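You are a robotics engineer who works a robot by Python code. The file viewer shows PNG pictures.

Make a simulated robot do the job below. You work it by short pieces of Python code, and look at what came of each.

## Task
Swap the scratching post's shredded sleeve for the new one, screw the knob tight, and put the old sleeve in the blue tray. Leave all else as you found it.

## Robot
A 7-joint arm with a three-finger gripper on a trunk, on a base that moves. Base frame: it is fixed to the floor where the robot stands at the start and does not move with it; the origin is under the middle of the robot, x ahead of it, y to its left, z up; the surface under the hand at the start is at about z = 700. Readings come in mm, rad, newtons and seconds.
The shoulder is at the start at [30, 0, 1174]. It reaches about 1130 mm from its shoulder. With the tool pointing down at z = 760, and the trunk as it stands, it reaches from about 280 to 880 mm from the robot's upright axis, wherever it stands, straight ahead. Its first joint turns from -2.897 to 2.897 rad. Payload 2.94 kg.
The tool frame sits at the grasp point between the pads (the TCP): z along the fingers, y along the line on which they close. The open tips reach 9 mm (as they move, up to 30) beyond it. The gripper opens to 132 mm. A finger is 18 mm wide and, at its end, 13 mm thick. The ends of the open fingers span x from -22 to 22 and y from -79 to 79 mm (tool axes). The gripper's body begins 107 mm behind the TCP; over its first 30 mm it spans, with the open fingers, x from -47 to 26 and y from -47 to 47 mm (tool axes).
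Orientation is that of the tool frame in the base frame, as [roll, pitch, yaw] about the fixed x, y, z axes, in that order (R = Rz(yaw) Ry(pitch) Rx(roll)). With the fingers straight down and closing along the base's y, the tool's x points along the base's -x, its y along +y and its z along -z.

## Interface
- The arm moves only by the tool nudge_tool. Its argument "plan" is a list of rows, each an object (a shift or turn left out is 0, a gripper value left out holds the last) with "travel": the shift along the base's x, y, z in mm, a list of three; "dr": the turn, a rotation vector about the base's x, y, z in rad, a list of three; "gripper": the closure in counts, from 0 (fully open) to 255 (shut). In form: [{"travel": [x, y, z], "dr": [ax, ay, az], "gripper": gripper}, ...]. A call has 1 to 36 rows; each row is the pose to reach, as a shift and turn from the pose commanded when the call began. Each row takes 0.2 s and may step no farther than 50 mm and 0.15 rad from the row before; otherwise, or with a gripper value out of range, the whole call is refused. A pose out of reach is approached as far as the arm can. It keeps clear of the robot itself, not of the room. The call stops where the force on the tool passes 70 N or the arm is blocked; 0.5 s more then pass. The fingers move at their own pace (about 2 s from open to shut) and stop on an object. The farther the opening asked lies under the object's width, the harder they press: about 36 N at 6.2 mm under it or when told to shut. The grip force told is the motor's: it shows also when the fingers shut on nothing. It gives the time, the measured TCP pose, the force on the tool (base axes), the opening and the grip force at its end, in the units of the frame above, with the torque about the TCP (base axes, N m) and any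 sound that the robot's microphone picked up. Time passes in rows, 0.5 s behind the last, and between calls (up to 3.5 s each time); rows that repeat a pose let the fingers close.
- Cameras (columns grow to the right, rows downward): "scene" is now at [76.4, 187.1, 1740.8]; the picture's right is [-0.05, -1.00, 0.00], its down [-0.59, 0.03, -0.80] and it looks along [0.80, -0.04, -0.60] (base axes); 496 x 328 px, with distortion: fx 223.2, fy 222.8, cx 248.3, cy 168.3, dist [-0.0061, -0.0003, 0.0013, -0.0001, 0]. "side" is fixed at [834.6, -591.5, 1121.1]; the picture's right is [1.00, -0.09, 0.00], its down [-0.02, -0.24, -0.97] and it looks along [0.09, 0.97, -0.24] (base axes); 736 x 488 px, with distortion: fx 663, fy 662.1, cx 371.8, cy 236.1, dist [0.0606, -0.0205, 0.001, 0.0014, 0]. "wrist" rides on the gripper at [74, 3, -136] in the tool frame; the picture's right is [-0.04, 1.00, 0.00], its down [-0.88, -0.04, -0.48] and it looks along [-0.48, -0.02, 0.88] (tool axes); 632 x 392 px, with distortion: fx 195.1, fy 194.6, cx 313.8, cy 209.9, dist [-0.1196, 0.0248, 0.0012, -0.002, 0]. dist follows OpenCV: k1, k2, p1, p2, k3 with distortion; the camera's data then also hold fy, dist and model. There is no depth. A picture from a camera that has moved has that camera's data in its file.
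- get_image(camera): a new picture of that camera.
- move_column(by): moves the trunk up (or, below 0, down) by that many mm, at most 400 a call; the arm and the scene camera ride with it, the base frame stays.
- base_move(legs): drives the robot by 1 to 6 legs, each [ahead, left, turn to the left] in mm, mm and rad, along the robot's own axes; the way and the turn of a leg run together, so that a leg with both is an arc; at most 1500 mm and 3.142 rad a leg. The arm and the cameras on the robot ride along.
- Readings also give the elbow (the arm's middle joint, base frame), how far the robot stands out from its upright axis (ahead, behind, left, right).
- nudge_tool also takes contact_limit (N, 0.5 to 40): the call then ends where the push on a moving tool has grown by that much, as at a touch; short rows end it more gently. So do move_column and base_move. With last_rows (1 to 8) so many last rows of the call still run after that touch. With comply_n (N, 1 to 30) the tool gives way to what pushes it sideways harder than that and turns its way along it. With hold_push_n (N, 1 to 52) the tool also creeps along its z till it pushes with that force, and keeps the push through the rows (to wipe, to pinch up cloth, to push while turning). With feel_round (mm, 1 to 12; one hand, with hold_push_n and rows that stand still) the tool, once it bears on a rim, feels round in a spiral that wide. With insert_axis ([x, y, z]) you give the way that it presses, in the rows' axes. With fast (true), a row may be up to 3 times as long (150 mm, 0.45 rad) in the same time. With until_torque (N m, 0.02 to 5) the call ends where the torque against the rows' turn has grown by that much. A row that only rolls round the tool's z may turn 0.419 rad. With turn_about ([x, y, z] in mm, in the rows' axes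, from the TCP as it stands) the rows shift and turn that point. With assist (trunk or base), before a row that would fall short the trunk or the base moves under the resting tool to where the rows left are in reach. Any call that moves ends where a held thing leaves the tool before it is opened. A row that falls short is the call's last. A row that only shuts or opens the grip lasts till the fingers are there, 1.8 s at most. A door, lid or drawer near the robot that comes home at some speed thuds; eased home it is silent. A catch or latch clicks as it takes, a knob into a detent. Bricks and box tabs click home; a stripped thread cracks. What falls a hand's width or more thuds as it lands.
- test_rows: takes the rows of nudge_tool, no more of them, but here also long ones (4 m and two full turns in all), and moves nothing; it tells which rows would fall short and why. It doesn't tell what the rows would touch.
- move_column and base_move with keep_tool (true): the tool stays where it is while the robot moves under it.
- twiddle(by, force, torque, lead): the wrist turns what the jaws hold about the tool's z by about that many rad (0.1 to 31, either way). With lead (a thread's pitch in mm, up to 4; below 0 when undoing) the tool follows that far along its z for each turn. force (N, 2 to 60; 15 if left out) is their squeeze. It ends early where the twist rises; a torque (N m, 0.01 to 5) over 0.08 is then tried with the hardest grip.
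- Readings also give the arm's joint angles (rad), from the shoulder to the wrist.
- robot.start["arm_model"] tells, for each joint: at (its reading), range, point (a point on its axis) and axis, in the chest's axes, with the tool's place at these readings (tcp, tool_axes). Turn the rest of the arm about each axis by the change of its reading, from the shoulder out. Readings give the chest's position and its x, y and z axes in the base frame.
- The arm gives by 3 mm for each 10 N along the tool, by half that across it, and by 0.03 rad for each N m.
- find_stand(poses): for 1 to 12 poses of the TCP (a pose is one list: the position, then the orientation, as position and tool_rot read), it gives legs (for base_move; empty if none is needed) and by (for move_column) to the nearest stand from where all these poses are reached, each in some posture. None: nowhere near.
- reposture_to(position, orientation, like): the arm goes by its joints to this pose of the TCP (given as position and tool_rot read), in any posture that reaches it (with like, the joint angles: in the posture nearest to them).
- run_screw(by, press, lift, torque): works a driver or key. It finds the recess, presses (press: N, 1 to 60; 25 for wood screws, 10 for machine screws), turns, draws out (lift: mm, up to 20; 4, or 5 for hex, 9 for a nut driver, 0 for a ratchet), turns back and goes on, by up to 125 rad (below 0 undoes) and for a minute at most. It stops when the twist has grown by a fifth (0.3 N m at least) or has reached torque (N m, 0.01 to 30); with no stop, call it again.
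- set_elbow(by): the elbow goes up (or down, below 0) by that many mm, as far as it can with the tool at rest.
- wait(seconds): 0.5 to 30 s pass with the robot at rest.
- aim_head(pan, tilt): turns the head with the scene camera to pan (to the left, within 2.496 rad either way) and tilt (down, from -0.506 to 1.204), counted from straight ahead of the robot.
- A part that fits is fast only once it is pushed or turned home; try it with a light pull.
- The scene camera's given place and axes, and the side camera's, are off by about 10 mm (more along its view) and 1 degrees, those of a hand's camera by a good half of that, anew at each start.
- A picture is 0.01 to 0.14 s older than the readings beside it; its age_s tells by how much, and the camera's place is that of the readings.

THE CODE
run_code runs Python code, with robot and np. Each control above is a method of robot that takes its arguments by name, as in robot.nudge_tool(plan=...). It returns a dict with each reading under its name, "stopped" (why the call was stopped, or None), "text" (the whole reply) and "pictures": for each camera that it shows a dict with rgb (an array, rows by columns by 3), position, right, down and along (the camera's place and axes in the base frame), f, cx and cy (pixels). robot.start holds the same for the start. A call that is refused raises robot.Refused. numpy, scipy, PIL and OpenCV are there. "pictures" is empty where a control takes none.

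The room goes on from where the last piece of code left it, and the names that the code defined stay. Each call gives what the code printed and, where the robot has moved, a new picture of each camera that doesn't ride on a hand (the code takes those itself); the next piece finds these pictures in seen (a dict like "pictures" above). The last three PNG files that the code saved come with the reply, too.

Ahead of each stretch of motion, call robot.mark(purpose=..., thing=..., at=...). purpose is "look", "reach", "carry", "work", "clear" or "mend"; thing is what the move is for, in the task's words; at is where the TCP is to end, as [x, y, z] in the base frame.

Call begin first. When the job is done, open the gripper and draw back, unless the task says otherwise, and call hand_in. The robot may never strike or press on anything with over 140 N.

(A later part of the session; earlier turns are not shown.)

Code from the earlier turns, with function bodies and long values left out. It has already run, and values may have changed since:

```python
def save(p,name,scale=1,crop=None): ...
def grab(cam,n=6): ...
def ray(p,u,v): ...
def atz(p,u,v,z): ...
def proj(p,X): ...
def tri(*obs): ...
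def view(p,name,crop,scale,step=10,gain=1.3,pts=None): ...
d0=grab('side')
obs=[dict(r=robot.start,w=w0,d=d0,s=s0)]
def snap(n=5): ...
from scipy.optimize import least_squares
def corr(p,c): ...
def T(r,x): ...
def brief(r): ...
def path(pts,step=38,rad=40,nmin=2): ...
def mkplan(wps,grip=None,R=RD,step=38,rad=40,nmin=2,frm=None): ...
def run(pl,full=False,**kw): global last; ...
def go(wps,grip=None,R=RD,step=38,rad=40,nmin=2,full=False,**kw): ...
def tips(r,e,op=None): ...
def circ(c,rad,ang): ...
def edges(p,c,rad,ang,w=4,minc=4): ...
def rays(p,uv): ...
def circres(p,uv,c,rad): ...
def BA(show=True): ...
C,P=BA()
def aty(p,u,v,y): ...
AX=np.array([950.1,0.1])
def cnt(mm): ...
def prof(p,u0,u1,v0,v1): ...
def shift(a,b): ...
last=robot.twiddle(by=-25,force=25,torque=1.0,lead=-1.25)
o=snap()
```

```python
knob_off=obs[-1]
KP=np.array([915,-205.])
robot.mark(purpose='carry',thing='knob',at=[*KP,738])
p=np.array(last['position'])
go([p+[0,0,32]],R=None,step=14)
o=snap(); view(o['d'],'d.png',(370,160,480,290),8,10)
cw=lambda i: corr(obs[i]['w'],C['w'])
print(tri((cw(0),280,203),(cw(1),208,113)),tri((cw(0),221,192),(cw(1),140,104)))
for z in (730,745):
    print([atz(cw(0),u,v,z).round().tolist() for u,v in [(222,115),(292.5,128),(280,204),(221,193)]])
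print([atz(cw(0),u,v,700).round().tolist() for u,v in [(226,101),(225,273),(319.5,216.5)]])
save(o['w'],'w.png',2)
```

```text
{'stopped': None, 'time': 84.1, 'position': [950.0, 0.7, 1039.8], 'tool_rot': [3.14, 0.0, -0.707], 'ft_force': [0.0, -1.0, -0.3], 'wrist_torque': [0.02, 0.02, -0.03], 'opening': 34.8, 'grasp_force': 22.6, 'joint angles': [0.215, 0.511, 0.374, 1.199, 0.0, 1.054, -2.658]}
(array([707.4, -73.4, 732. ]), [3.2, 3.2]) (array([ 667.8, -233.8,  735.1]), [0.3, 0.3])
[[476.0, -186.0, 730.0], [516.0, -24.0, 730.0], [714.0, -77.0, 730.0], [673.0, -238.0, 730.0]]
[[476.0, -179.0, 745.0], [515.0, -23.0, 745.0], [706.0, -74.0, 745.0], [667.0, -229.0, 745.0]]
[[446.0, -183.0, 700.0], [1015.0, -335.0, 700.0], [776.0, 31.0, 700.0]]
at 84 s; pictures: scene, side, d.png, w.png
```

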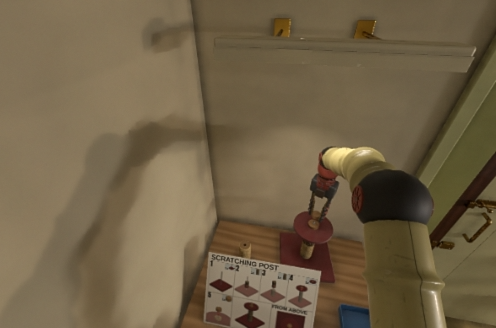

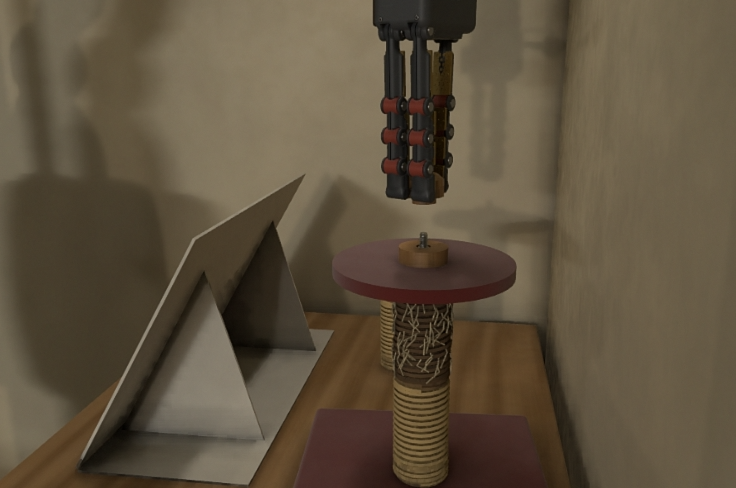

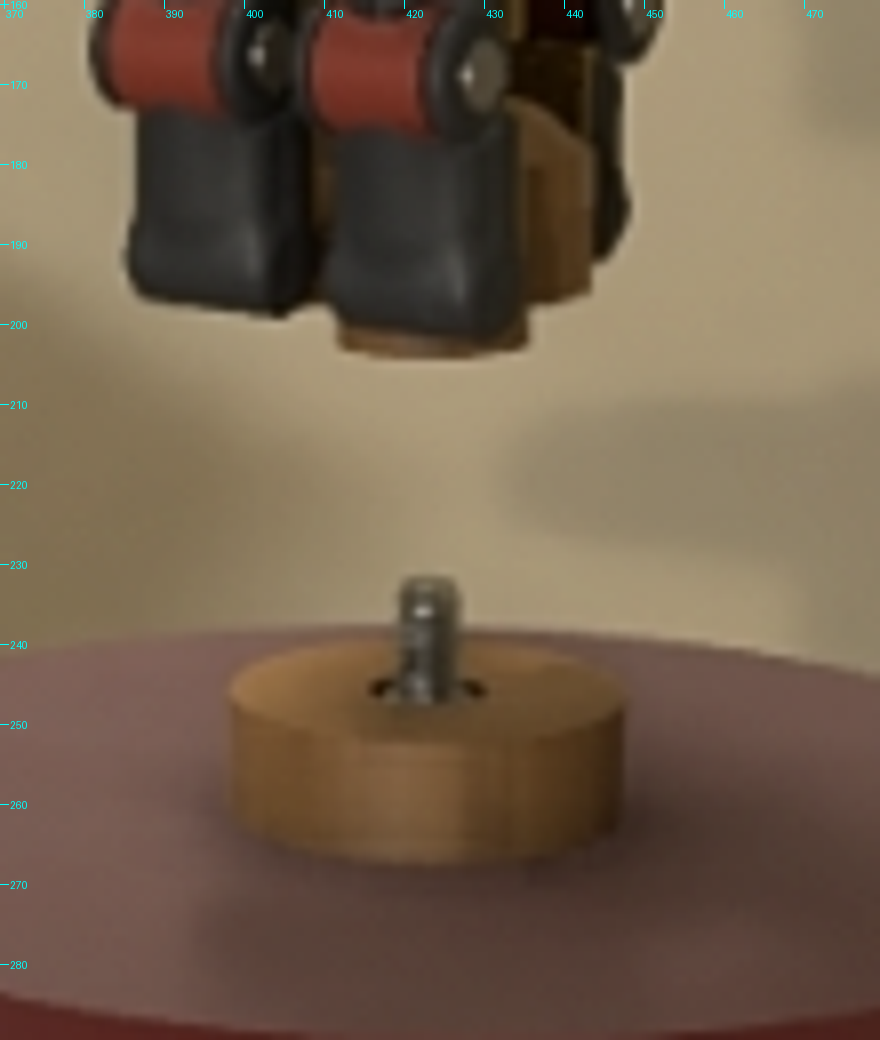

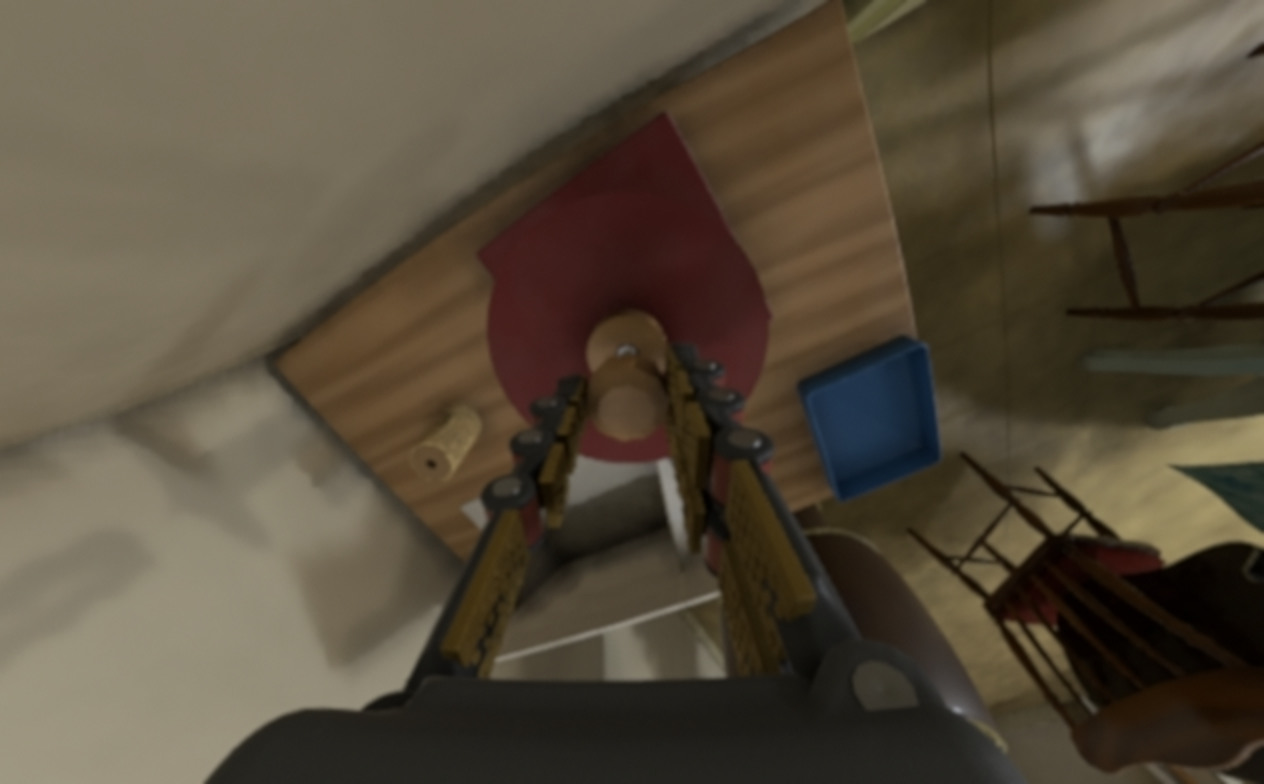

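```python
pl=mkplan([[*KP,1035],[*KP,750]],step=36,rad=70,nmin=19)
print(len(pl),pl[-1],robot.test_rows(plan=pl)['text'])
run(pl)
o=snap(3); save(o['w'],'w.png',2)
p=np.array(last['position'])
run([dict(travel=[0,0,-z]) for z in np.arange(2.5,21,2.5)],contact_limit=3,full=True)
o=snap(3); view(o['w'],'w1.png',(255,145,375,245),8,10,gain=2)
```

```text
19 {'travel': [-35.0, -205.7, -289.79999999999995], 'dr': [-0.0007153917297521474, -0.0019387312624463719, -2.434592010547228]} every row is in reach
{'stopped': None, 'time': 88.4, 'position': [914.4, -205.9, 747.7], 'tool_rot': [3.141, -0.002, -3.139], 'ft_force': [-0.6, -0.4, -0.1], 'wrist_torque': [0.02, 0.01, 0.0], 'opening': 34.8, 'grasp_force': 36.1, 'joint angles': [0.501, 0.984, 0.438, 0.948, -0.002, 0.766, -0.506]}
time: 90.3
position: [914.8, -205.1, 736.6]
tool_rot: [3.141, -0.002, -3.137]
ft_force: [-0.5, -1.1, 1.4]
wrist_torque: [-0.01, 0.01, -0.01]
opening: 34.8
grasp_force: 35.9
joint angles: [0.499, 1.009, 0.438, 0.934, -0.002, 0.759, -0.508]
elbow: [636.5, -50.3, 1283.0]
joints allow a turn about the tool's z of: [3.491, -2.443]
trunk travel left (down, up): [-238.0, 302.0]
robot x, y, heading: [243.6, 152.0, -0.003]
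stands out: [743.0, 287.0, 270.0, 414.0]
chest position: [246.8, 148.1, 1173.1]
chest axes: [[1.0, -0.0059, -0.0059], [0.0059, 1.0, 0.0021], [0.0059, -0.0021, 1.0]]
head pan, tilt: [-0.049, 0.634]
stopped in row 7: the force on the tool changed by as much as was asked; the commanded pose now lies on the row's line, as far along as the tool got
at 90 s; pictures: scene, side, w.png, w1.png
```

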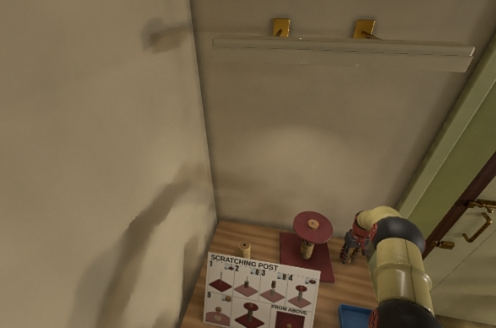

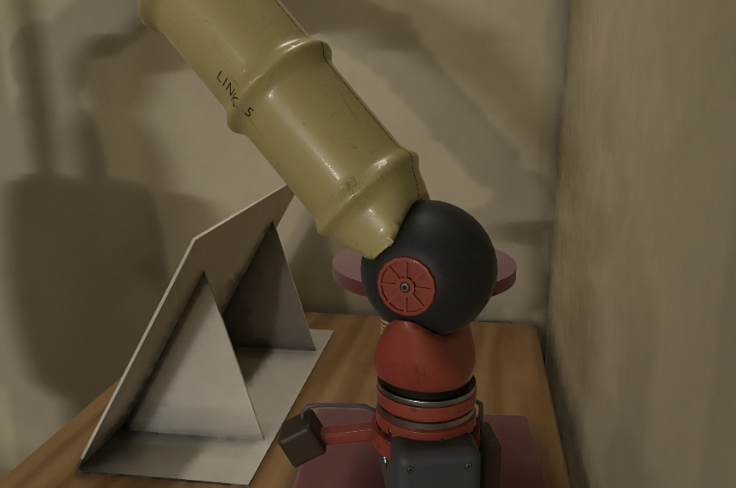

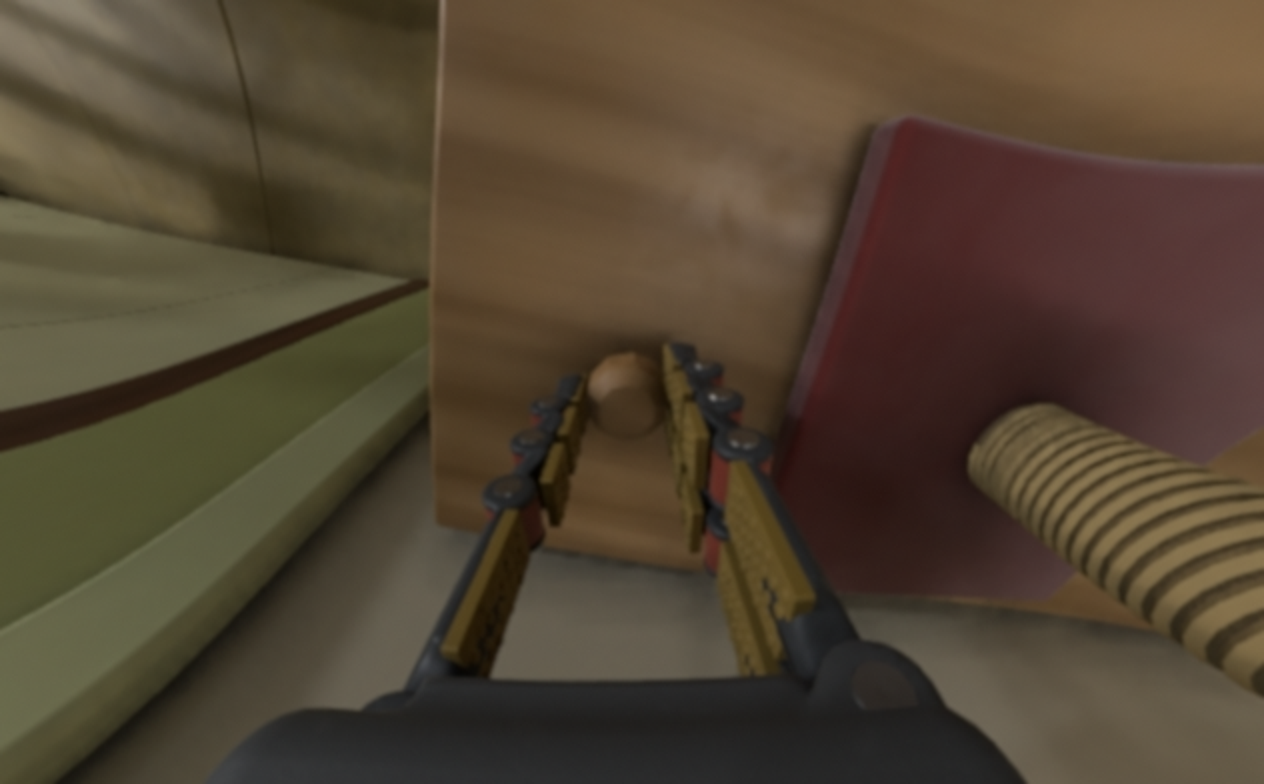

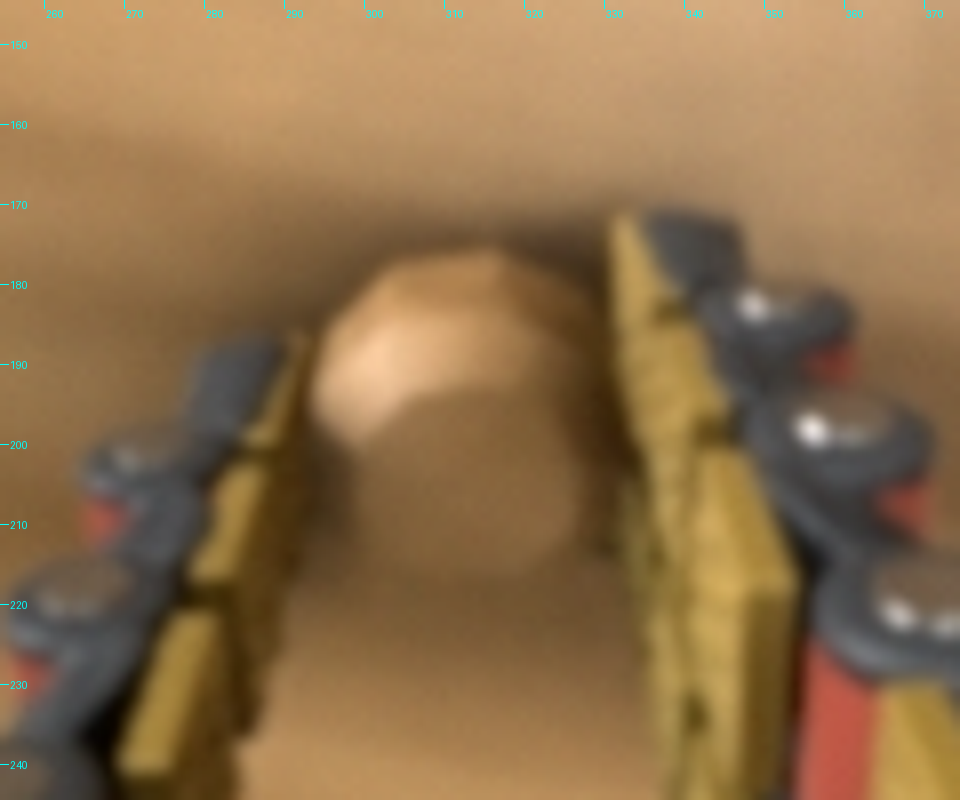

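```python
knob_set=obs[-1]
robot.mark(purpose='clear',thing='knob',at=[*KP,737])
run([dict(gripper=cnt(64))])
o=snap(3); knob_free=o
robot.mark(purpose='reach',thing='platform',at=[*AX,979])
go([[*KP,1035],[*AX,1035],[*AX,1000]],rad=[60,30],step=42)
o=snap(); view(o['d'],'d.png',(370,170,480,300),7,10)
view(o['w'],'w.png',(255,145,375,245),8,10,gain=2,pts=proj(corr(o['w'],C['w']),np.r_[[[*AX,973]],circ([*AX,960.4],23.5,np.arange(0,6.28,.4))]))
view(knob_free['w'],'w1.png',(255,145,375,245),8,10,gain=2)
```

```text
{'stopped': None, 'time': 91.6, 'position': [914.8, -205.6, 736.3], 'tool_rot': [3.141, -0.002, -3.137], 'ft_force': [-0.4, -0.4, 0.4], 'wrist_torque': [0.01, 0.03, 0.02], 'opening': 64.3, 'grasp_force': 0.0, 'joint angles': [0.501, 1.011, 0.436, 0.932, -0.002, 0.761, -0.51]}
{'stopped': None, 'time': 95.0, 'position': [950.1, 1.8, 1001.4], 'tool_rot': [-3.14, 0.0, -3.137], 'ft_force': [0.1, -0.4, 0.1], 'wrist_torque': [-0.01, -0.03, 0.0], 'opening': 64.3, 'grasp_force': 0.1, 'joint angles': [0.211, 0.539, 0.403, 1.204, -0.002, 0.99, -0.218]}
at 95 s; pictures: scene, side, d.png, w.png, w1.png
```

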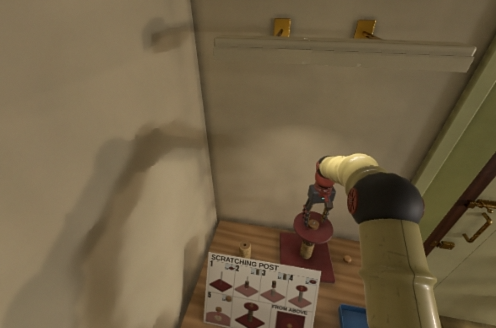

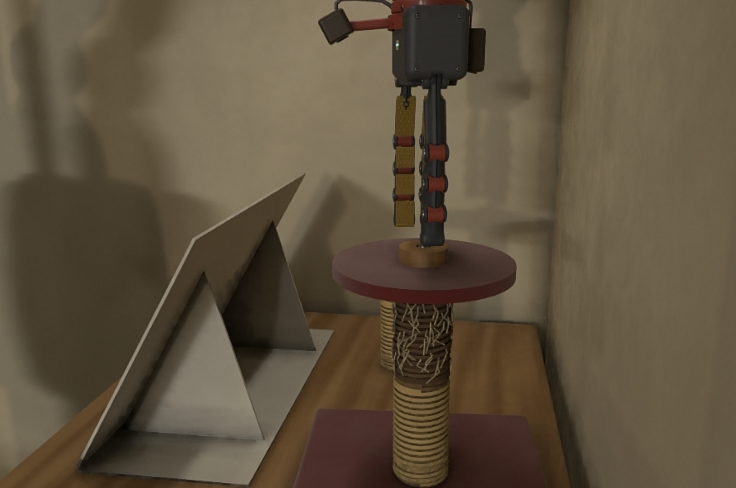

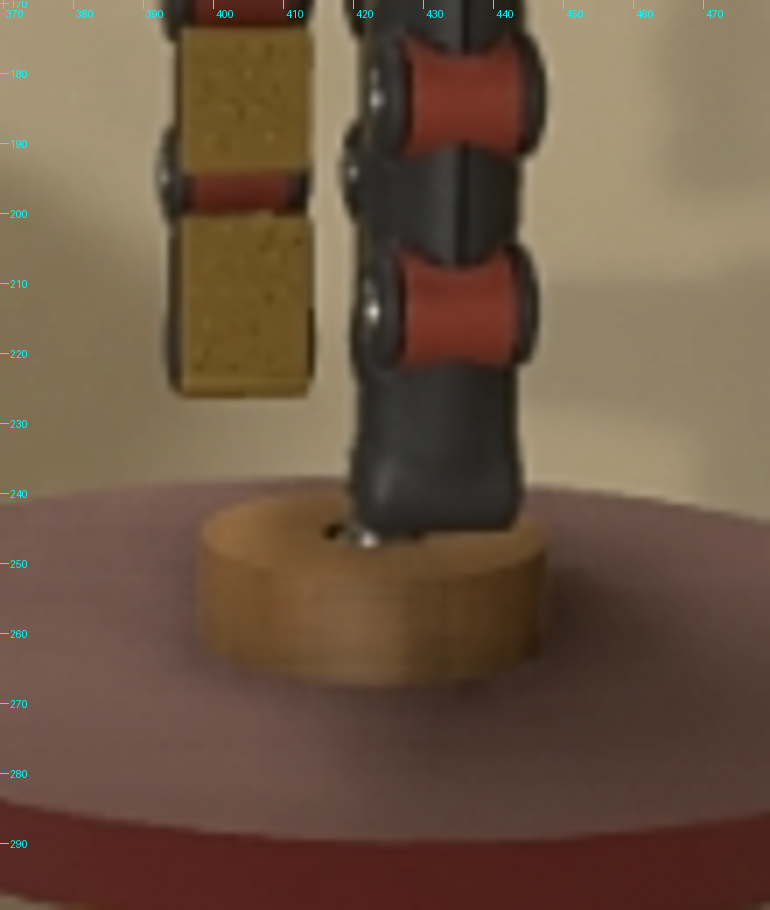

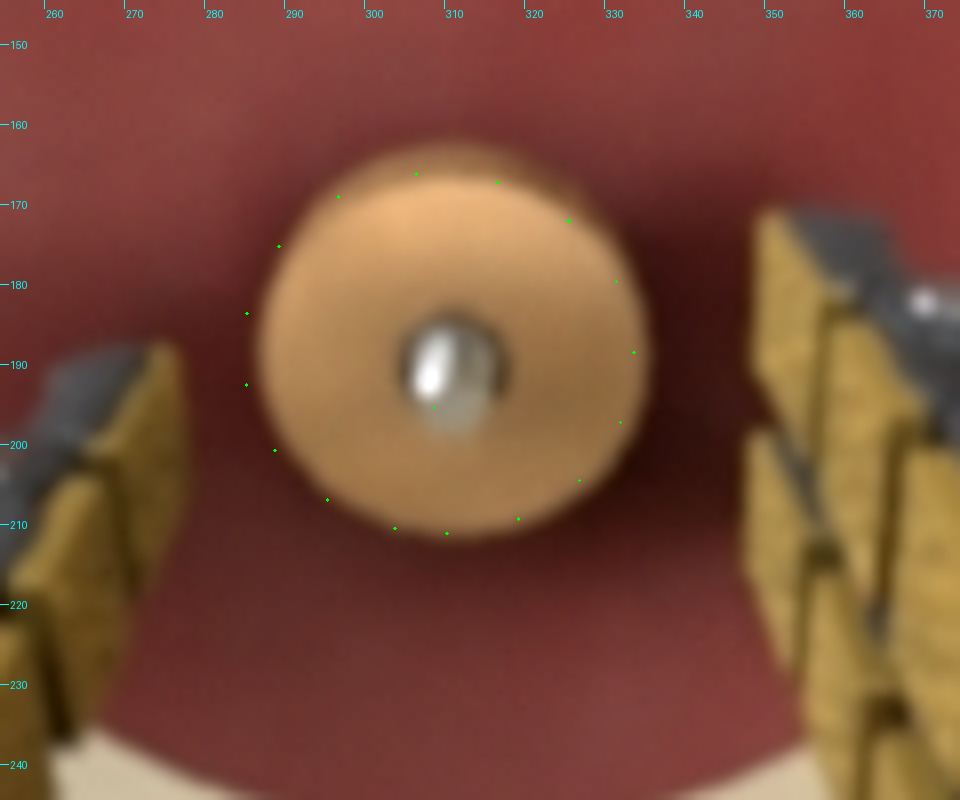

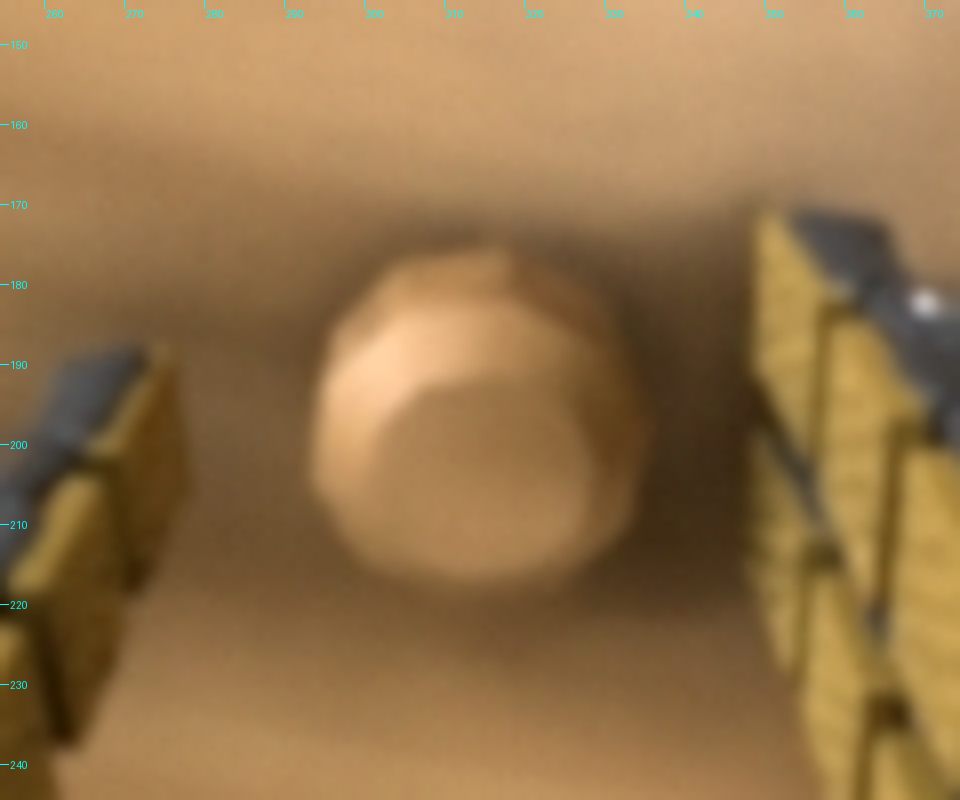

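```python
def fitc(p,c,rad,deg,w=4,freeR=True,it=2):
    c=np.array(c,float)
    for k in range(it):
        uv=edges(p,c,rad,np.radians(deg),w=w if k==0 else 2)
        s=least_squares(lambda x: circres(p,uv,[x[0],x[1],c[2]],x[2] if freeR else rad),[c[0],c[1],rad],loss='soft_l1',f_scale=.3)
        c[:2]=s.x[:2]; rad=s.x[2] if freeR else rad
    return c.round(2),round(rad,2),len(uv),round(float(np.std(s.fun)),2)
wc=cw(-1)
hub=fitc(wc,[950.3,1.7,960.4],23.5,np.r_[-110:111:10]); print(hub)
print(fitc(wc,[950.3,1.7,946.2],85.4,np.r_[-25:26:5,80:135:6,-135:-75:6]))
print('post shift in side picture',shift(prof(obs[2]['d'],330,380,400,420),prof(obs[-1]['d'],330,380,400,420)))
robot.mark(purpose='reach',thing='platform',at=[hub[0][0],hub[0][1],979])
go([[hub[0][0],hub[0][1],979]],R=None,step=10)
o=snap(3); view(o['d'],'d0.png',(370,190,480,300),7,10)
print(fitc(cw(-1),[950.3,1.7,960.4],23.5,np.r_[-110:111:10]))
```

```text
(array([950.49,   2.01, 960.4 ]), np.float64(23.32), 23, 0.09)
(array([950.61,   2.14, 946.2 ]), np.float64(84.98), 30, 0.33)
post shift in side picture -0.05000000000001403
{'stopped': None, 'time': 96.1, 'position': [951.0, 0.9, 977.3], 'tool_rot': [-3.139, 0.0, -3.138], 'ft_force': [-0.2, 0.1, 0.2], 'wrist_torque': [0.0, 0.04, 0.05], 'opening': 64.3, 'grasp_force': 0.0, 'joint angles': [0.213, 0.56, 0.417, 1.204, 0.0, 0.953, -0.222]}
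(array([951.71,   1.45, 960.4 ]), np.float64(23.47), 23, 0.07)
at 96 s; pictures: scene, side, d0.png
```

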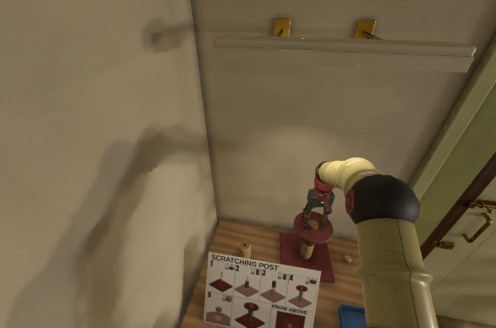

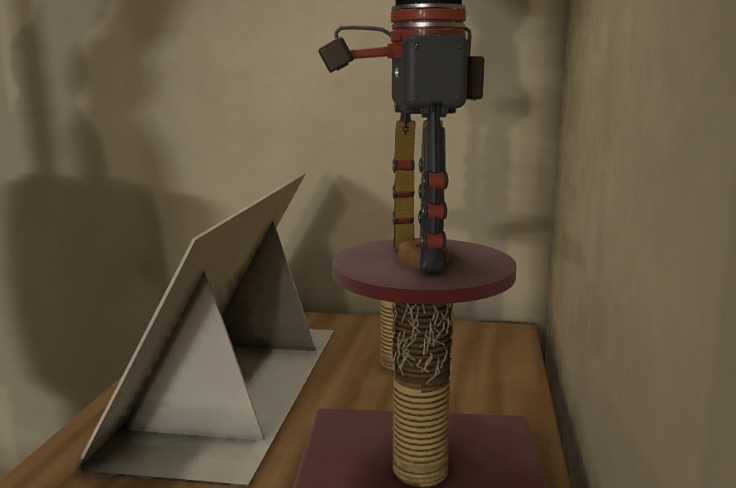

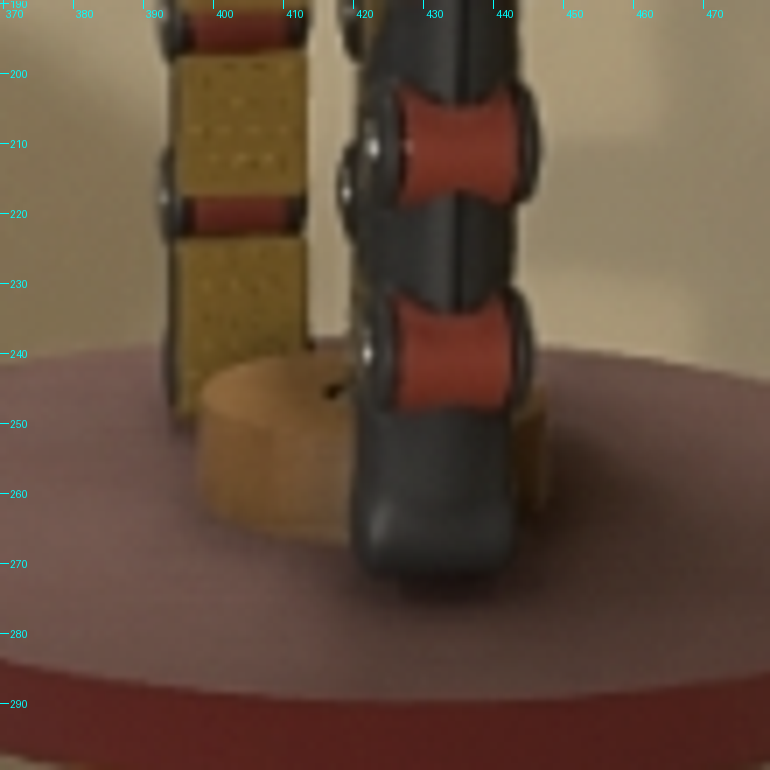

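```python
run([dict(gripper=255)])
o=snap(3); plat_grip=o
PP=np.array([787,-197.])
robot.mark(purpose='carry',thing='platform',at=[*PP,746])
run([dict(travel=[0,0,z]) for z in (3,9,18,30,42,54,63,68)])
o=snap(); plat_up=o
view(o['d'],'d.png',(320,130,530,330),5,10)
view(o['w'],'w.png',(255,145,375,245),8,10,gain=2)
print(last['text'][-200:])
```

```text
{'stopped': None, 'time': 97.7, 'position': [951.6, 0.5, 978.3], 'tool_rot': [-3.141, 0.001, -3.138], 'ft_force': [0.7, -1.9, 2.5], 'wrist_torque': [-0.04, -0.01, 0.0], 'opening': 44.2, 'grasp_force': 34.5, 'joint angles': [0.213, 0.562, 0.417, 1.203, 0.0, 0.953, -0.222]}
{'stopped': None, 'time': 99.8, 'position': [950.5, -0.8, 1045.3], 'tool_rot': [-3.141, 0.0, -3.138], 'ft_force': [1.1, 0.7, -1.2], 'wrist_torque': [0.03, -0.01, 0.03], 'opening': 44.2, 'grasp_force': 34.7, 'joint angles': [0.215, 0.508, 0.37, 1.194, 0.002, 1.063, -0.223]}
03]
stands out: [767.0, 287.0, 271.0, 270.0]
chest position: [248.3, 150.4, 1173.3]
chest axes: [[1.0, -0.0059, -0.0059], [0.0059, 1.0, 0.0002], [0.0059, -0.0003, 1.0]]
head pan, tilt: [-0.049, 0.634]
at 100 s; pictures: scene, side, d.png, w.png
```

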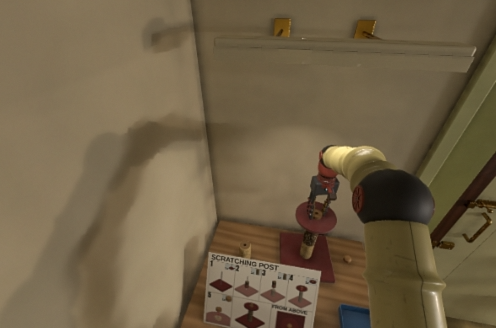

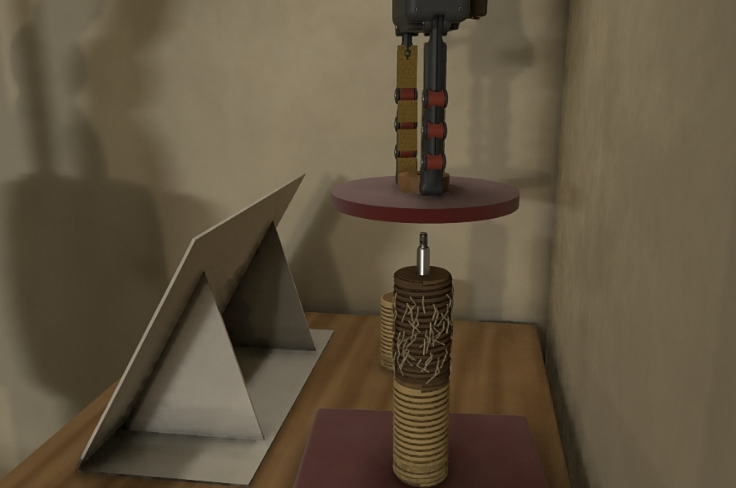

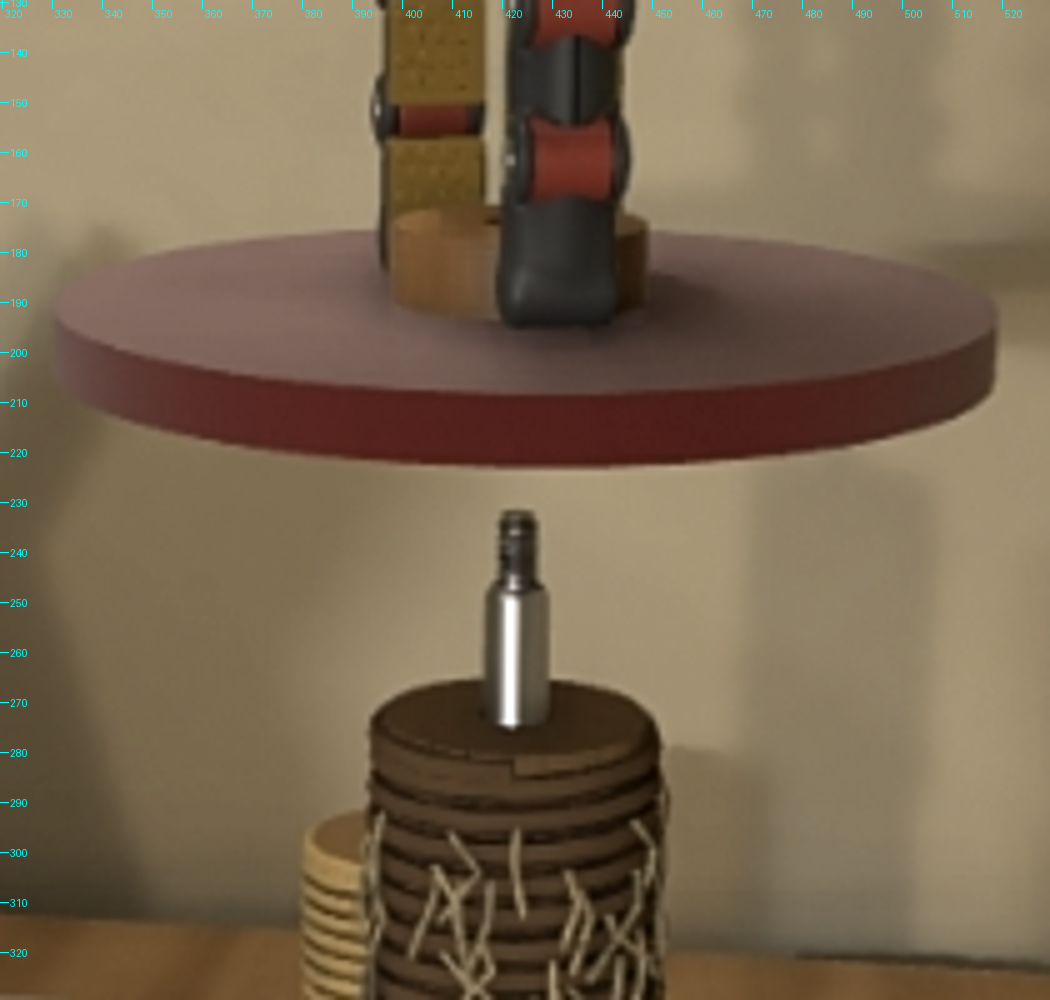

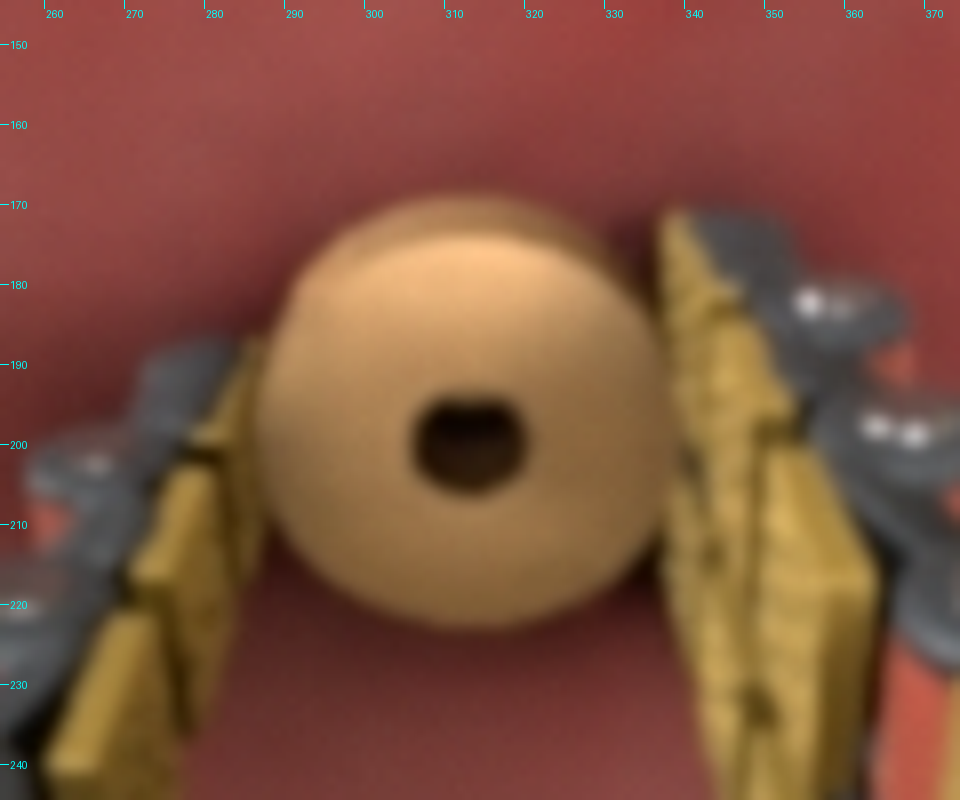

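```python
PP=np.array([785,-202.])
robot.mark(purpose='carry',thing='platform',at=[*PP,745])
go([[*PP,1040],[*PP,788]],rad=80,step=38,R=None)
o=snap(3)
view(o['w'],'w.png',(120,0,520,330),3,20,gain=1.5,pts=proj(cw(-1),circ([*PP,715],85,np.arange(0,6.28,.1))))
print([atz(cw(-1),u,v,735).round() for u,v in [(313,30)]])
```

```text
{'stopped': None, 'time': 103.9, 'position': [786.9, -201.0, 786.8], 'tool_rot': [-3.141, 0.0, -3.138], 'ft_force': [-0.5, -0.5, -1.9], 'wrist_torque': [0.02, 0.03, -0.02], 'opening': 44.2, 'grasp_force': 35.1, 'joint angles': [0.595, 0.641, 0.613, 1.312, 0.003, 0.571, -0.607]}
[array([ 655., -195.,  735.])]
at 104 s; pictures: scene, side, w.png
```

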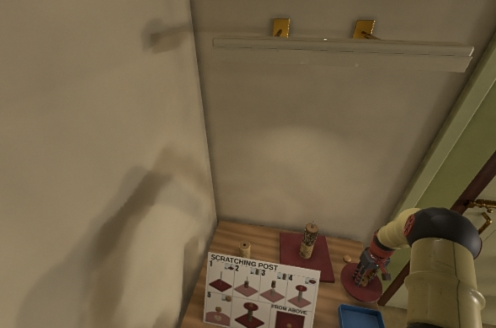

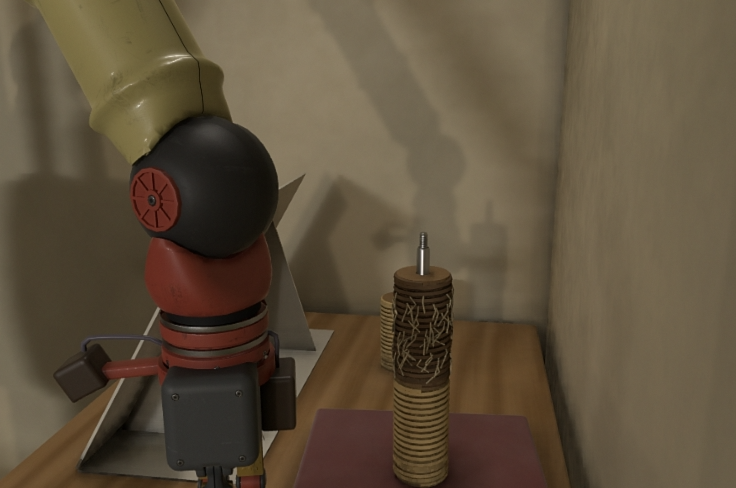

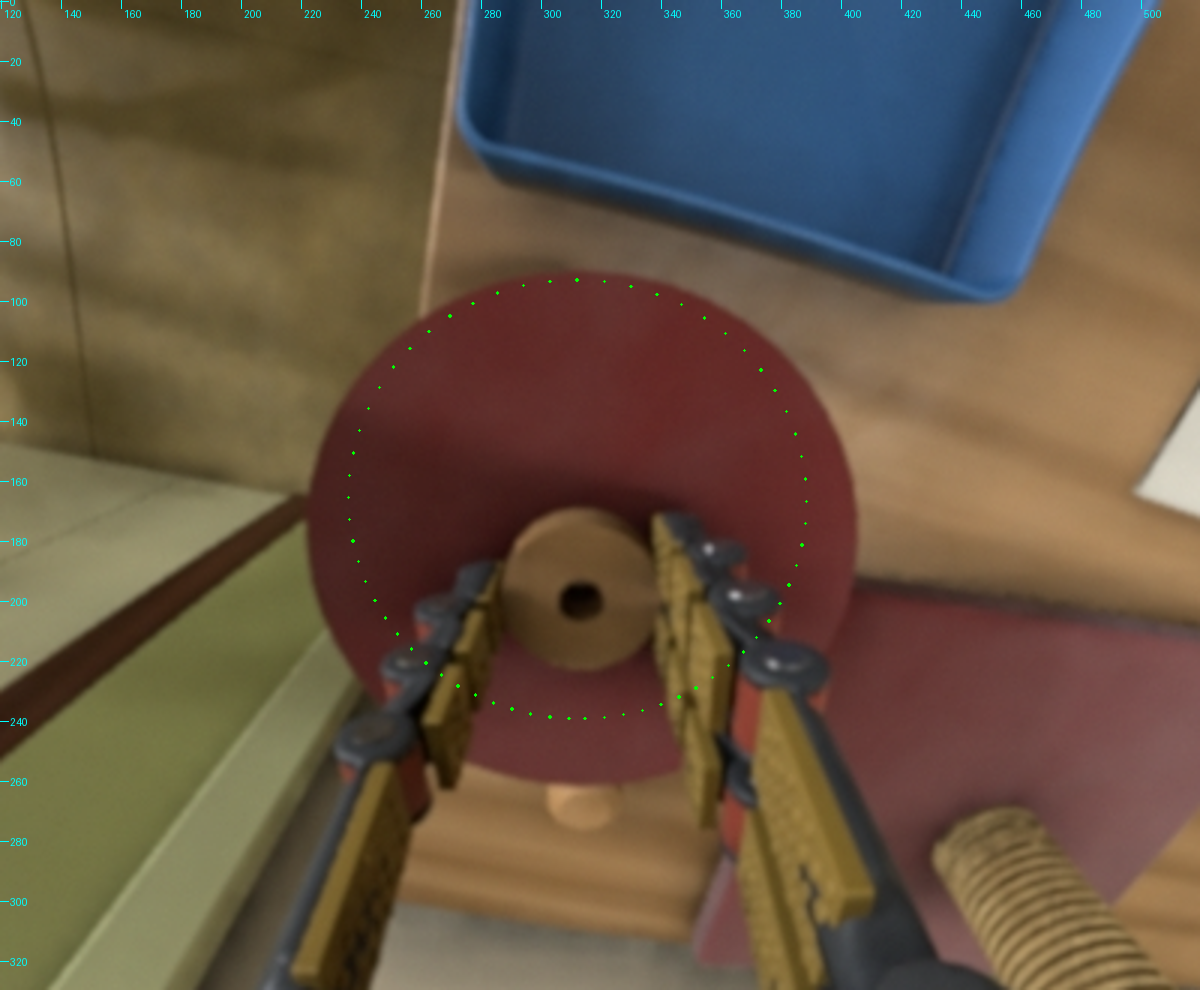

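```python
print([atz(cw(-1),u,v,735).round() for u,v in [(272,46),(458,102)]])
run([dict(travel=[0,0,-z]) for z in list(np.arange(5,36,5))+[38,40.5,43,45.5,48,50.5]],contact_limit=4)
o=snap(3); plat_set=o
view(o['w'],'w.png',(120,0,520,330),3,20,gain=1.5)
view(o['d'],'d.png',(370,220,480,400),6,10)
dc=corr(d0,C['d'])
print('rod top',aty(dc,423,232.5,.5),'shoulder',aty(dc,423,247,.5),'sleeve top',aty(dc,422.7,273.5,.5))
```

```text
[array([ 665., -228.,  735.]), array([707., -67., 735.])]
{'stopped': "stopped in row 13: the force on the tool changed by as much as was asked; the commanded pose now lies on the row's line, as far along as the tool got", 'time': 107.1, 'position': [785.0, -200.3, 743.2], 'tool_rot': [3.14, 0.0, -3.137], 'ft_force': [0.3, 0.2, -0.4], 'wrist_torque': [-0.07, 0.06, -0.04], 'opening': 44.2, 'grasp_force': 35.0, 'joint angles': [0.595, 0.721, 0.628, 1.267, 0.005, 0.52, -0.607]}
rod top [950.25634171   0.5        973.02731921] shoulder [950.47732449   0.5        959.00922601] sleeve top [950.59084163   0.5        932.99800076]
at 107 s; pictures: scene, side, w.png, d.png
```

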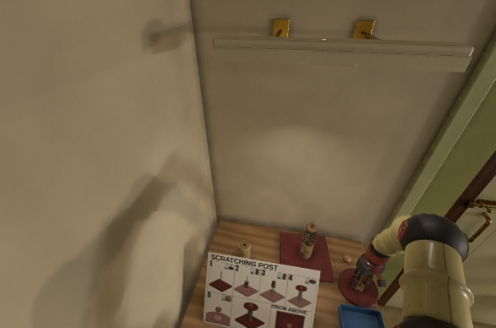

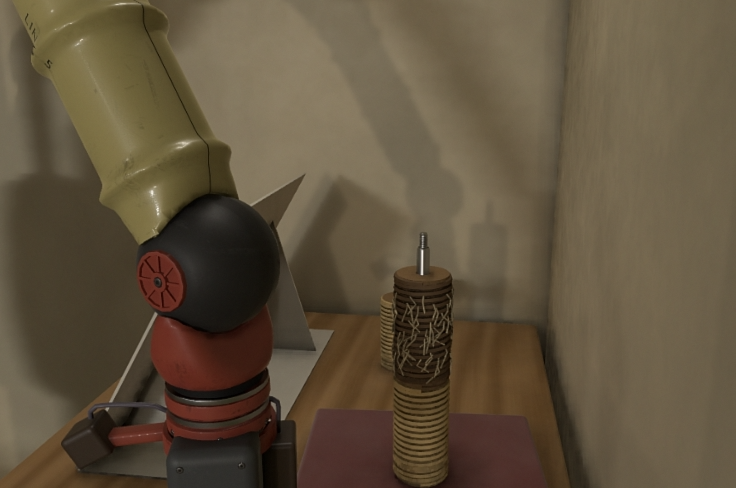

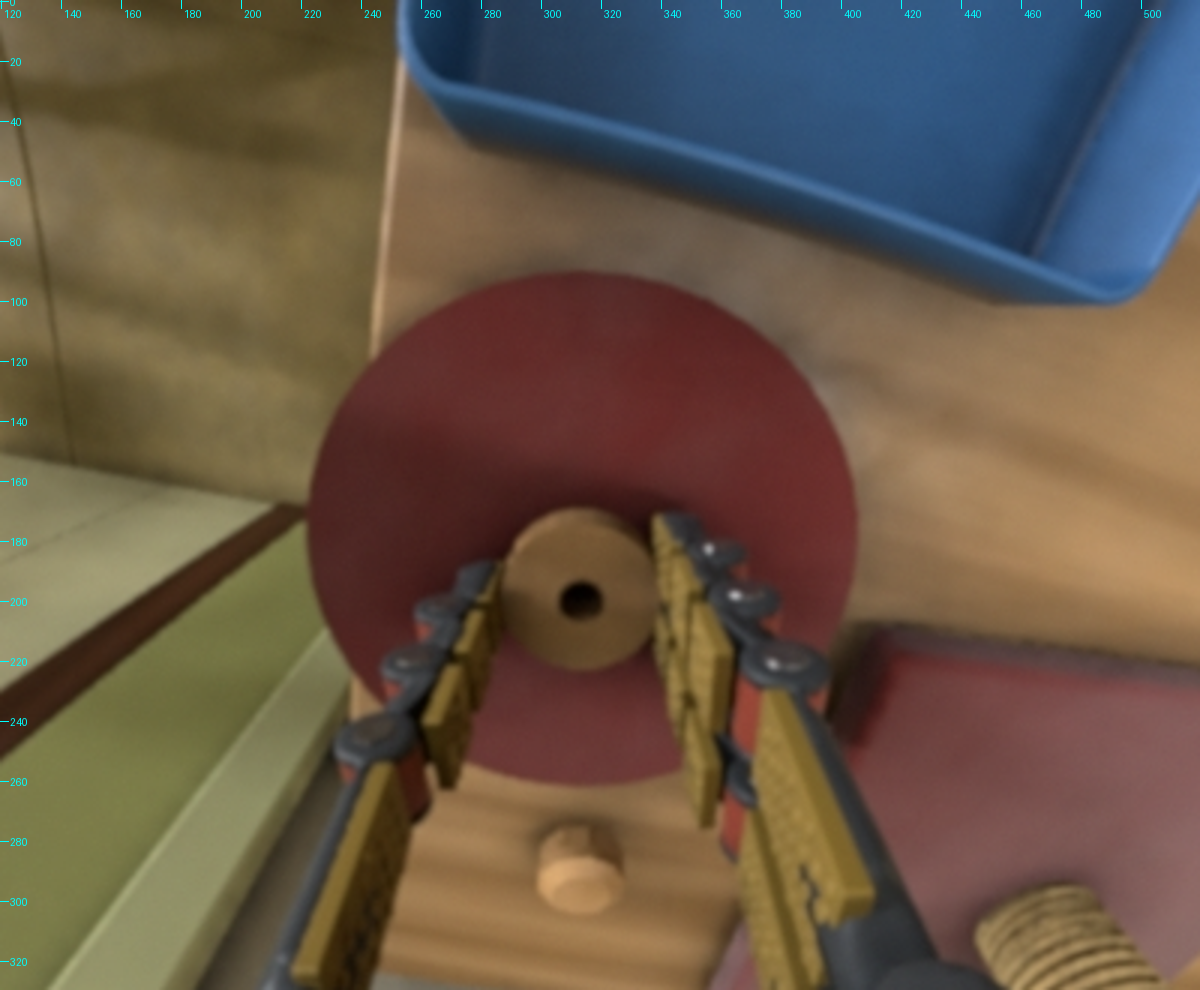

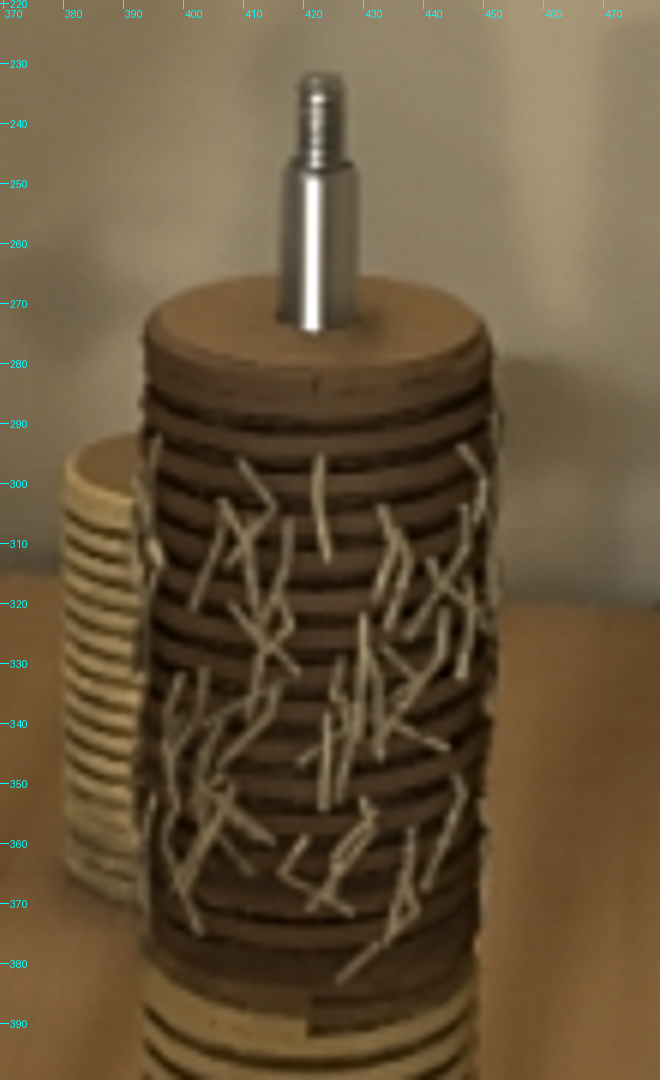

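```python
AX=np.array([950.7,0.9])
robot.mark(purpose='clear',thing='platform',at=[*PP,744])
run([dict(gripper=cnt(62))])
o=snap(3); plat_free=o
robot.mark(purpose='reach',thing='shredded sleeve',at=[*AX,920])
go([[*PP,850],[890,-75,1035],[*AX,1035],[*AX,975]],grip=cnt(76),rad=[60,45,35],step=42)
o=snap(); old_above=o
f=fitc(cw(-1),[*AX,932],27,np.r_[-100:101:10]); print(f)
view(o['w'],'w.png',(255,145,375,245),8,10,gain=2,pts=proj(cw(-1),np.r_[[[*f[0][:2],973]],circ(f[0],f[1],np.arange(0,6.28,.4))]))
```

```text
{'stopped': None, 'time': 107.8, 'position': [784.8, -200.7, 743.2], 'tool_rot': [3.14, 0.0, -3.137], 'ft_force': [-0.4, -0.7, 0.8], 'wrist_torque': [0.02, -0.01, -0.02], 'opening': 61.8, 'grasp_force': 0.0, 'joint angles': [0.595, 0.723, 0.627, 1.267, 0.005, 0.522, -0.607]}
{'stopped': None, 'time': 111.6, 'position': [951.4, 1.0, 973.2], 'tool_rot': [-3.138, 0.002, 3.137], 'ft_force': [-0.8, -1.1, 0.6], 'wrist_torque': [0.02, -0.01, 0.0], 'opening': 75.8, 'grasp_force': 0.2, 'joint angles': [0.211, 0.564, 0.424, 1.201, -0.002, 0.944, -0.211]}
(array([951.93,   1.19, 932.  ]), np.float64(26.76), 17, 1.0)
at 112 s; pictures: scene, side, w.png
```

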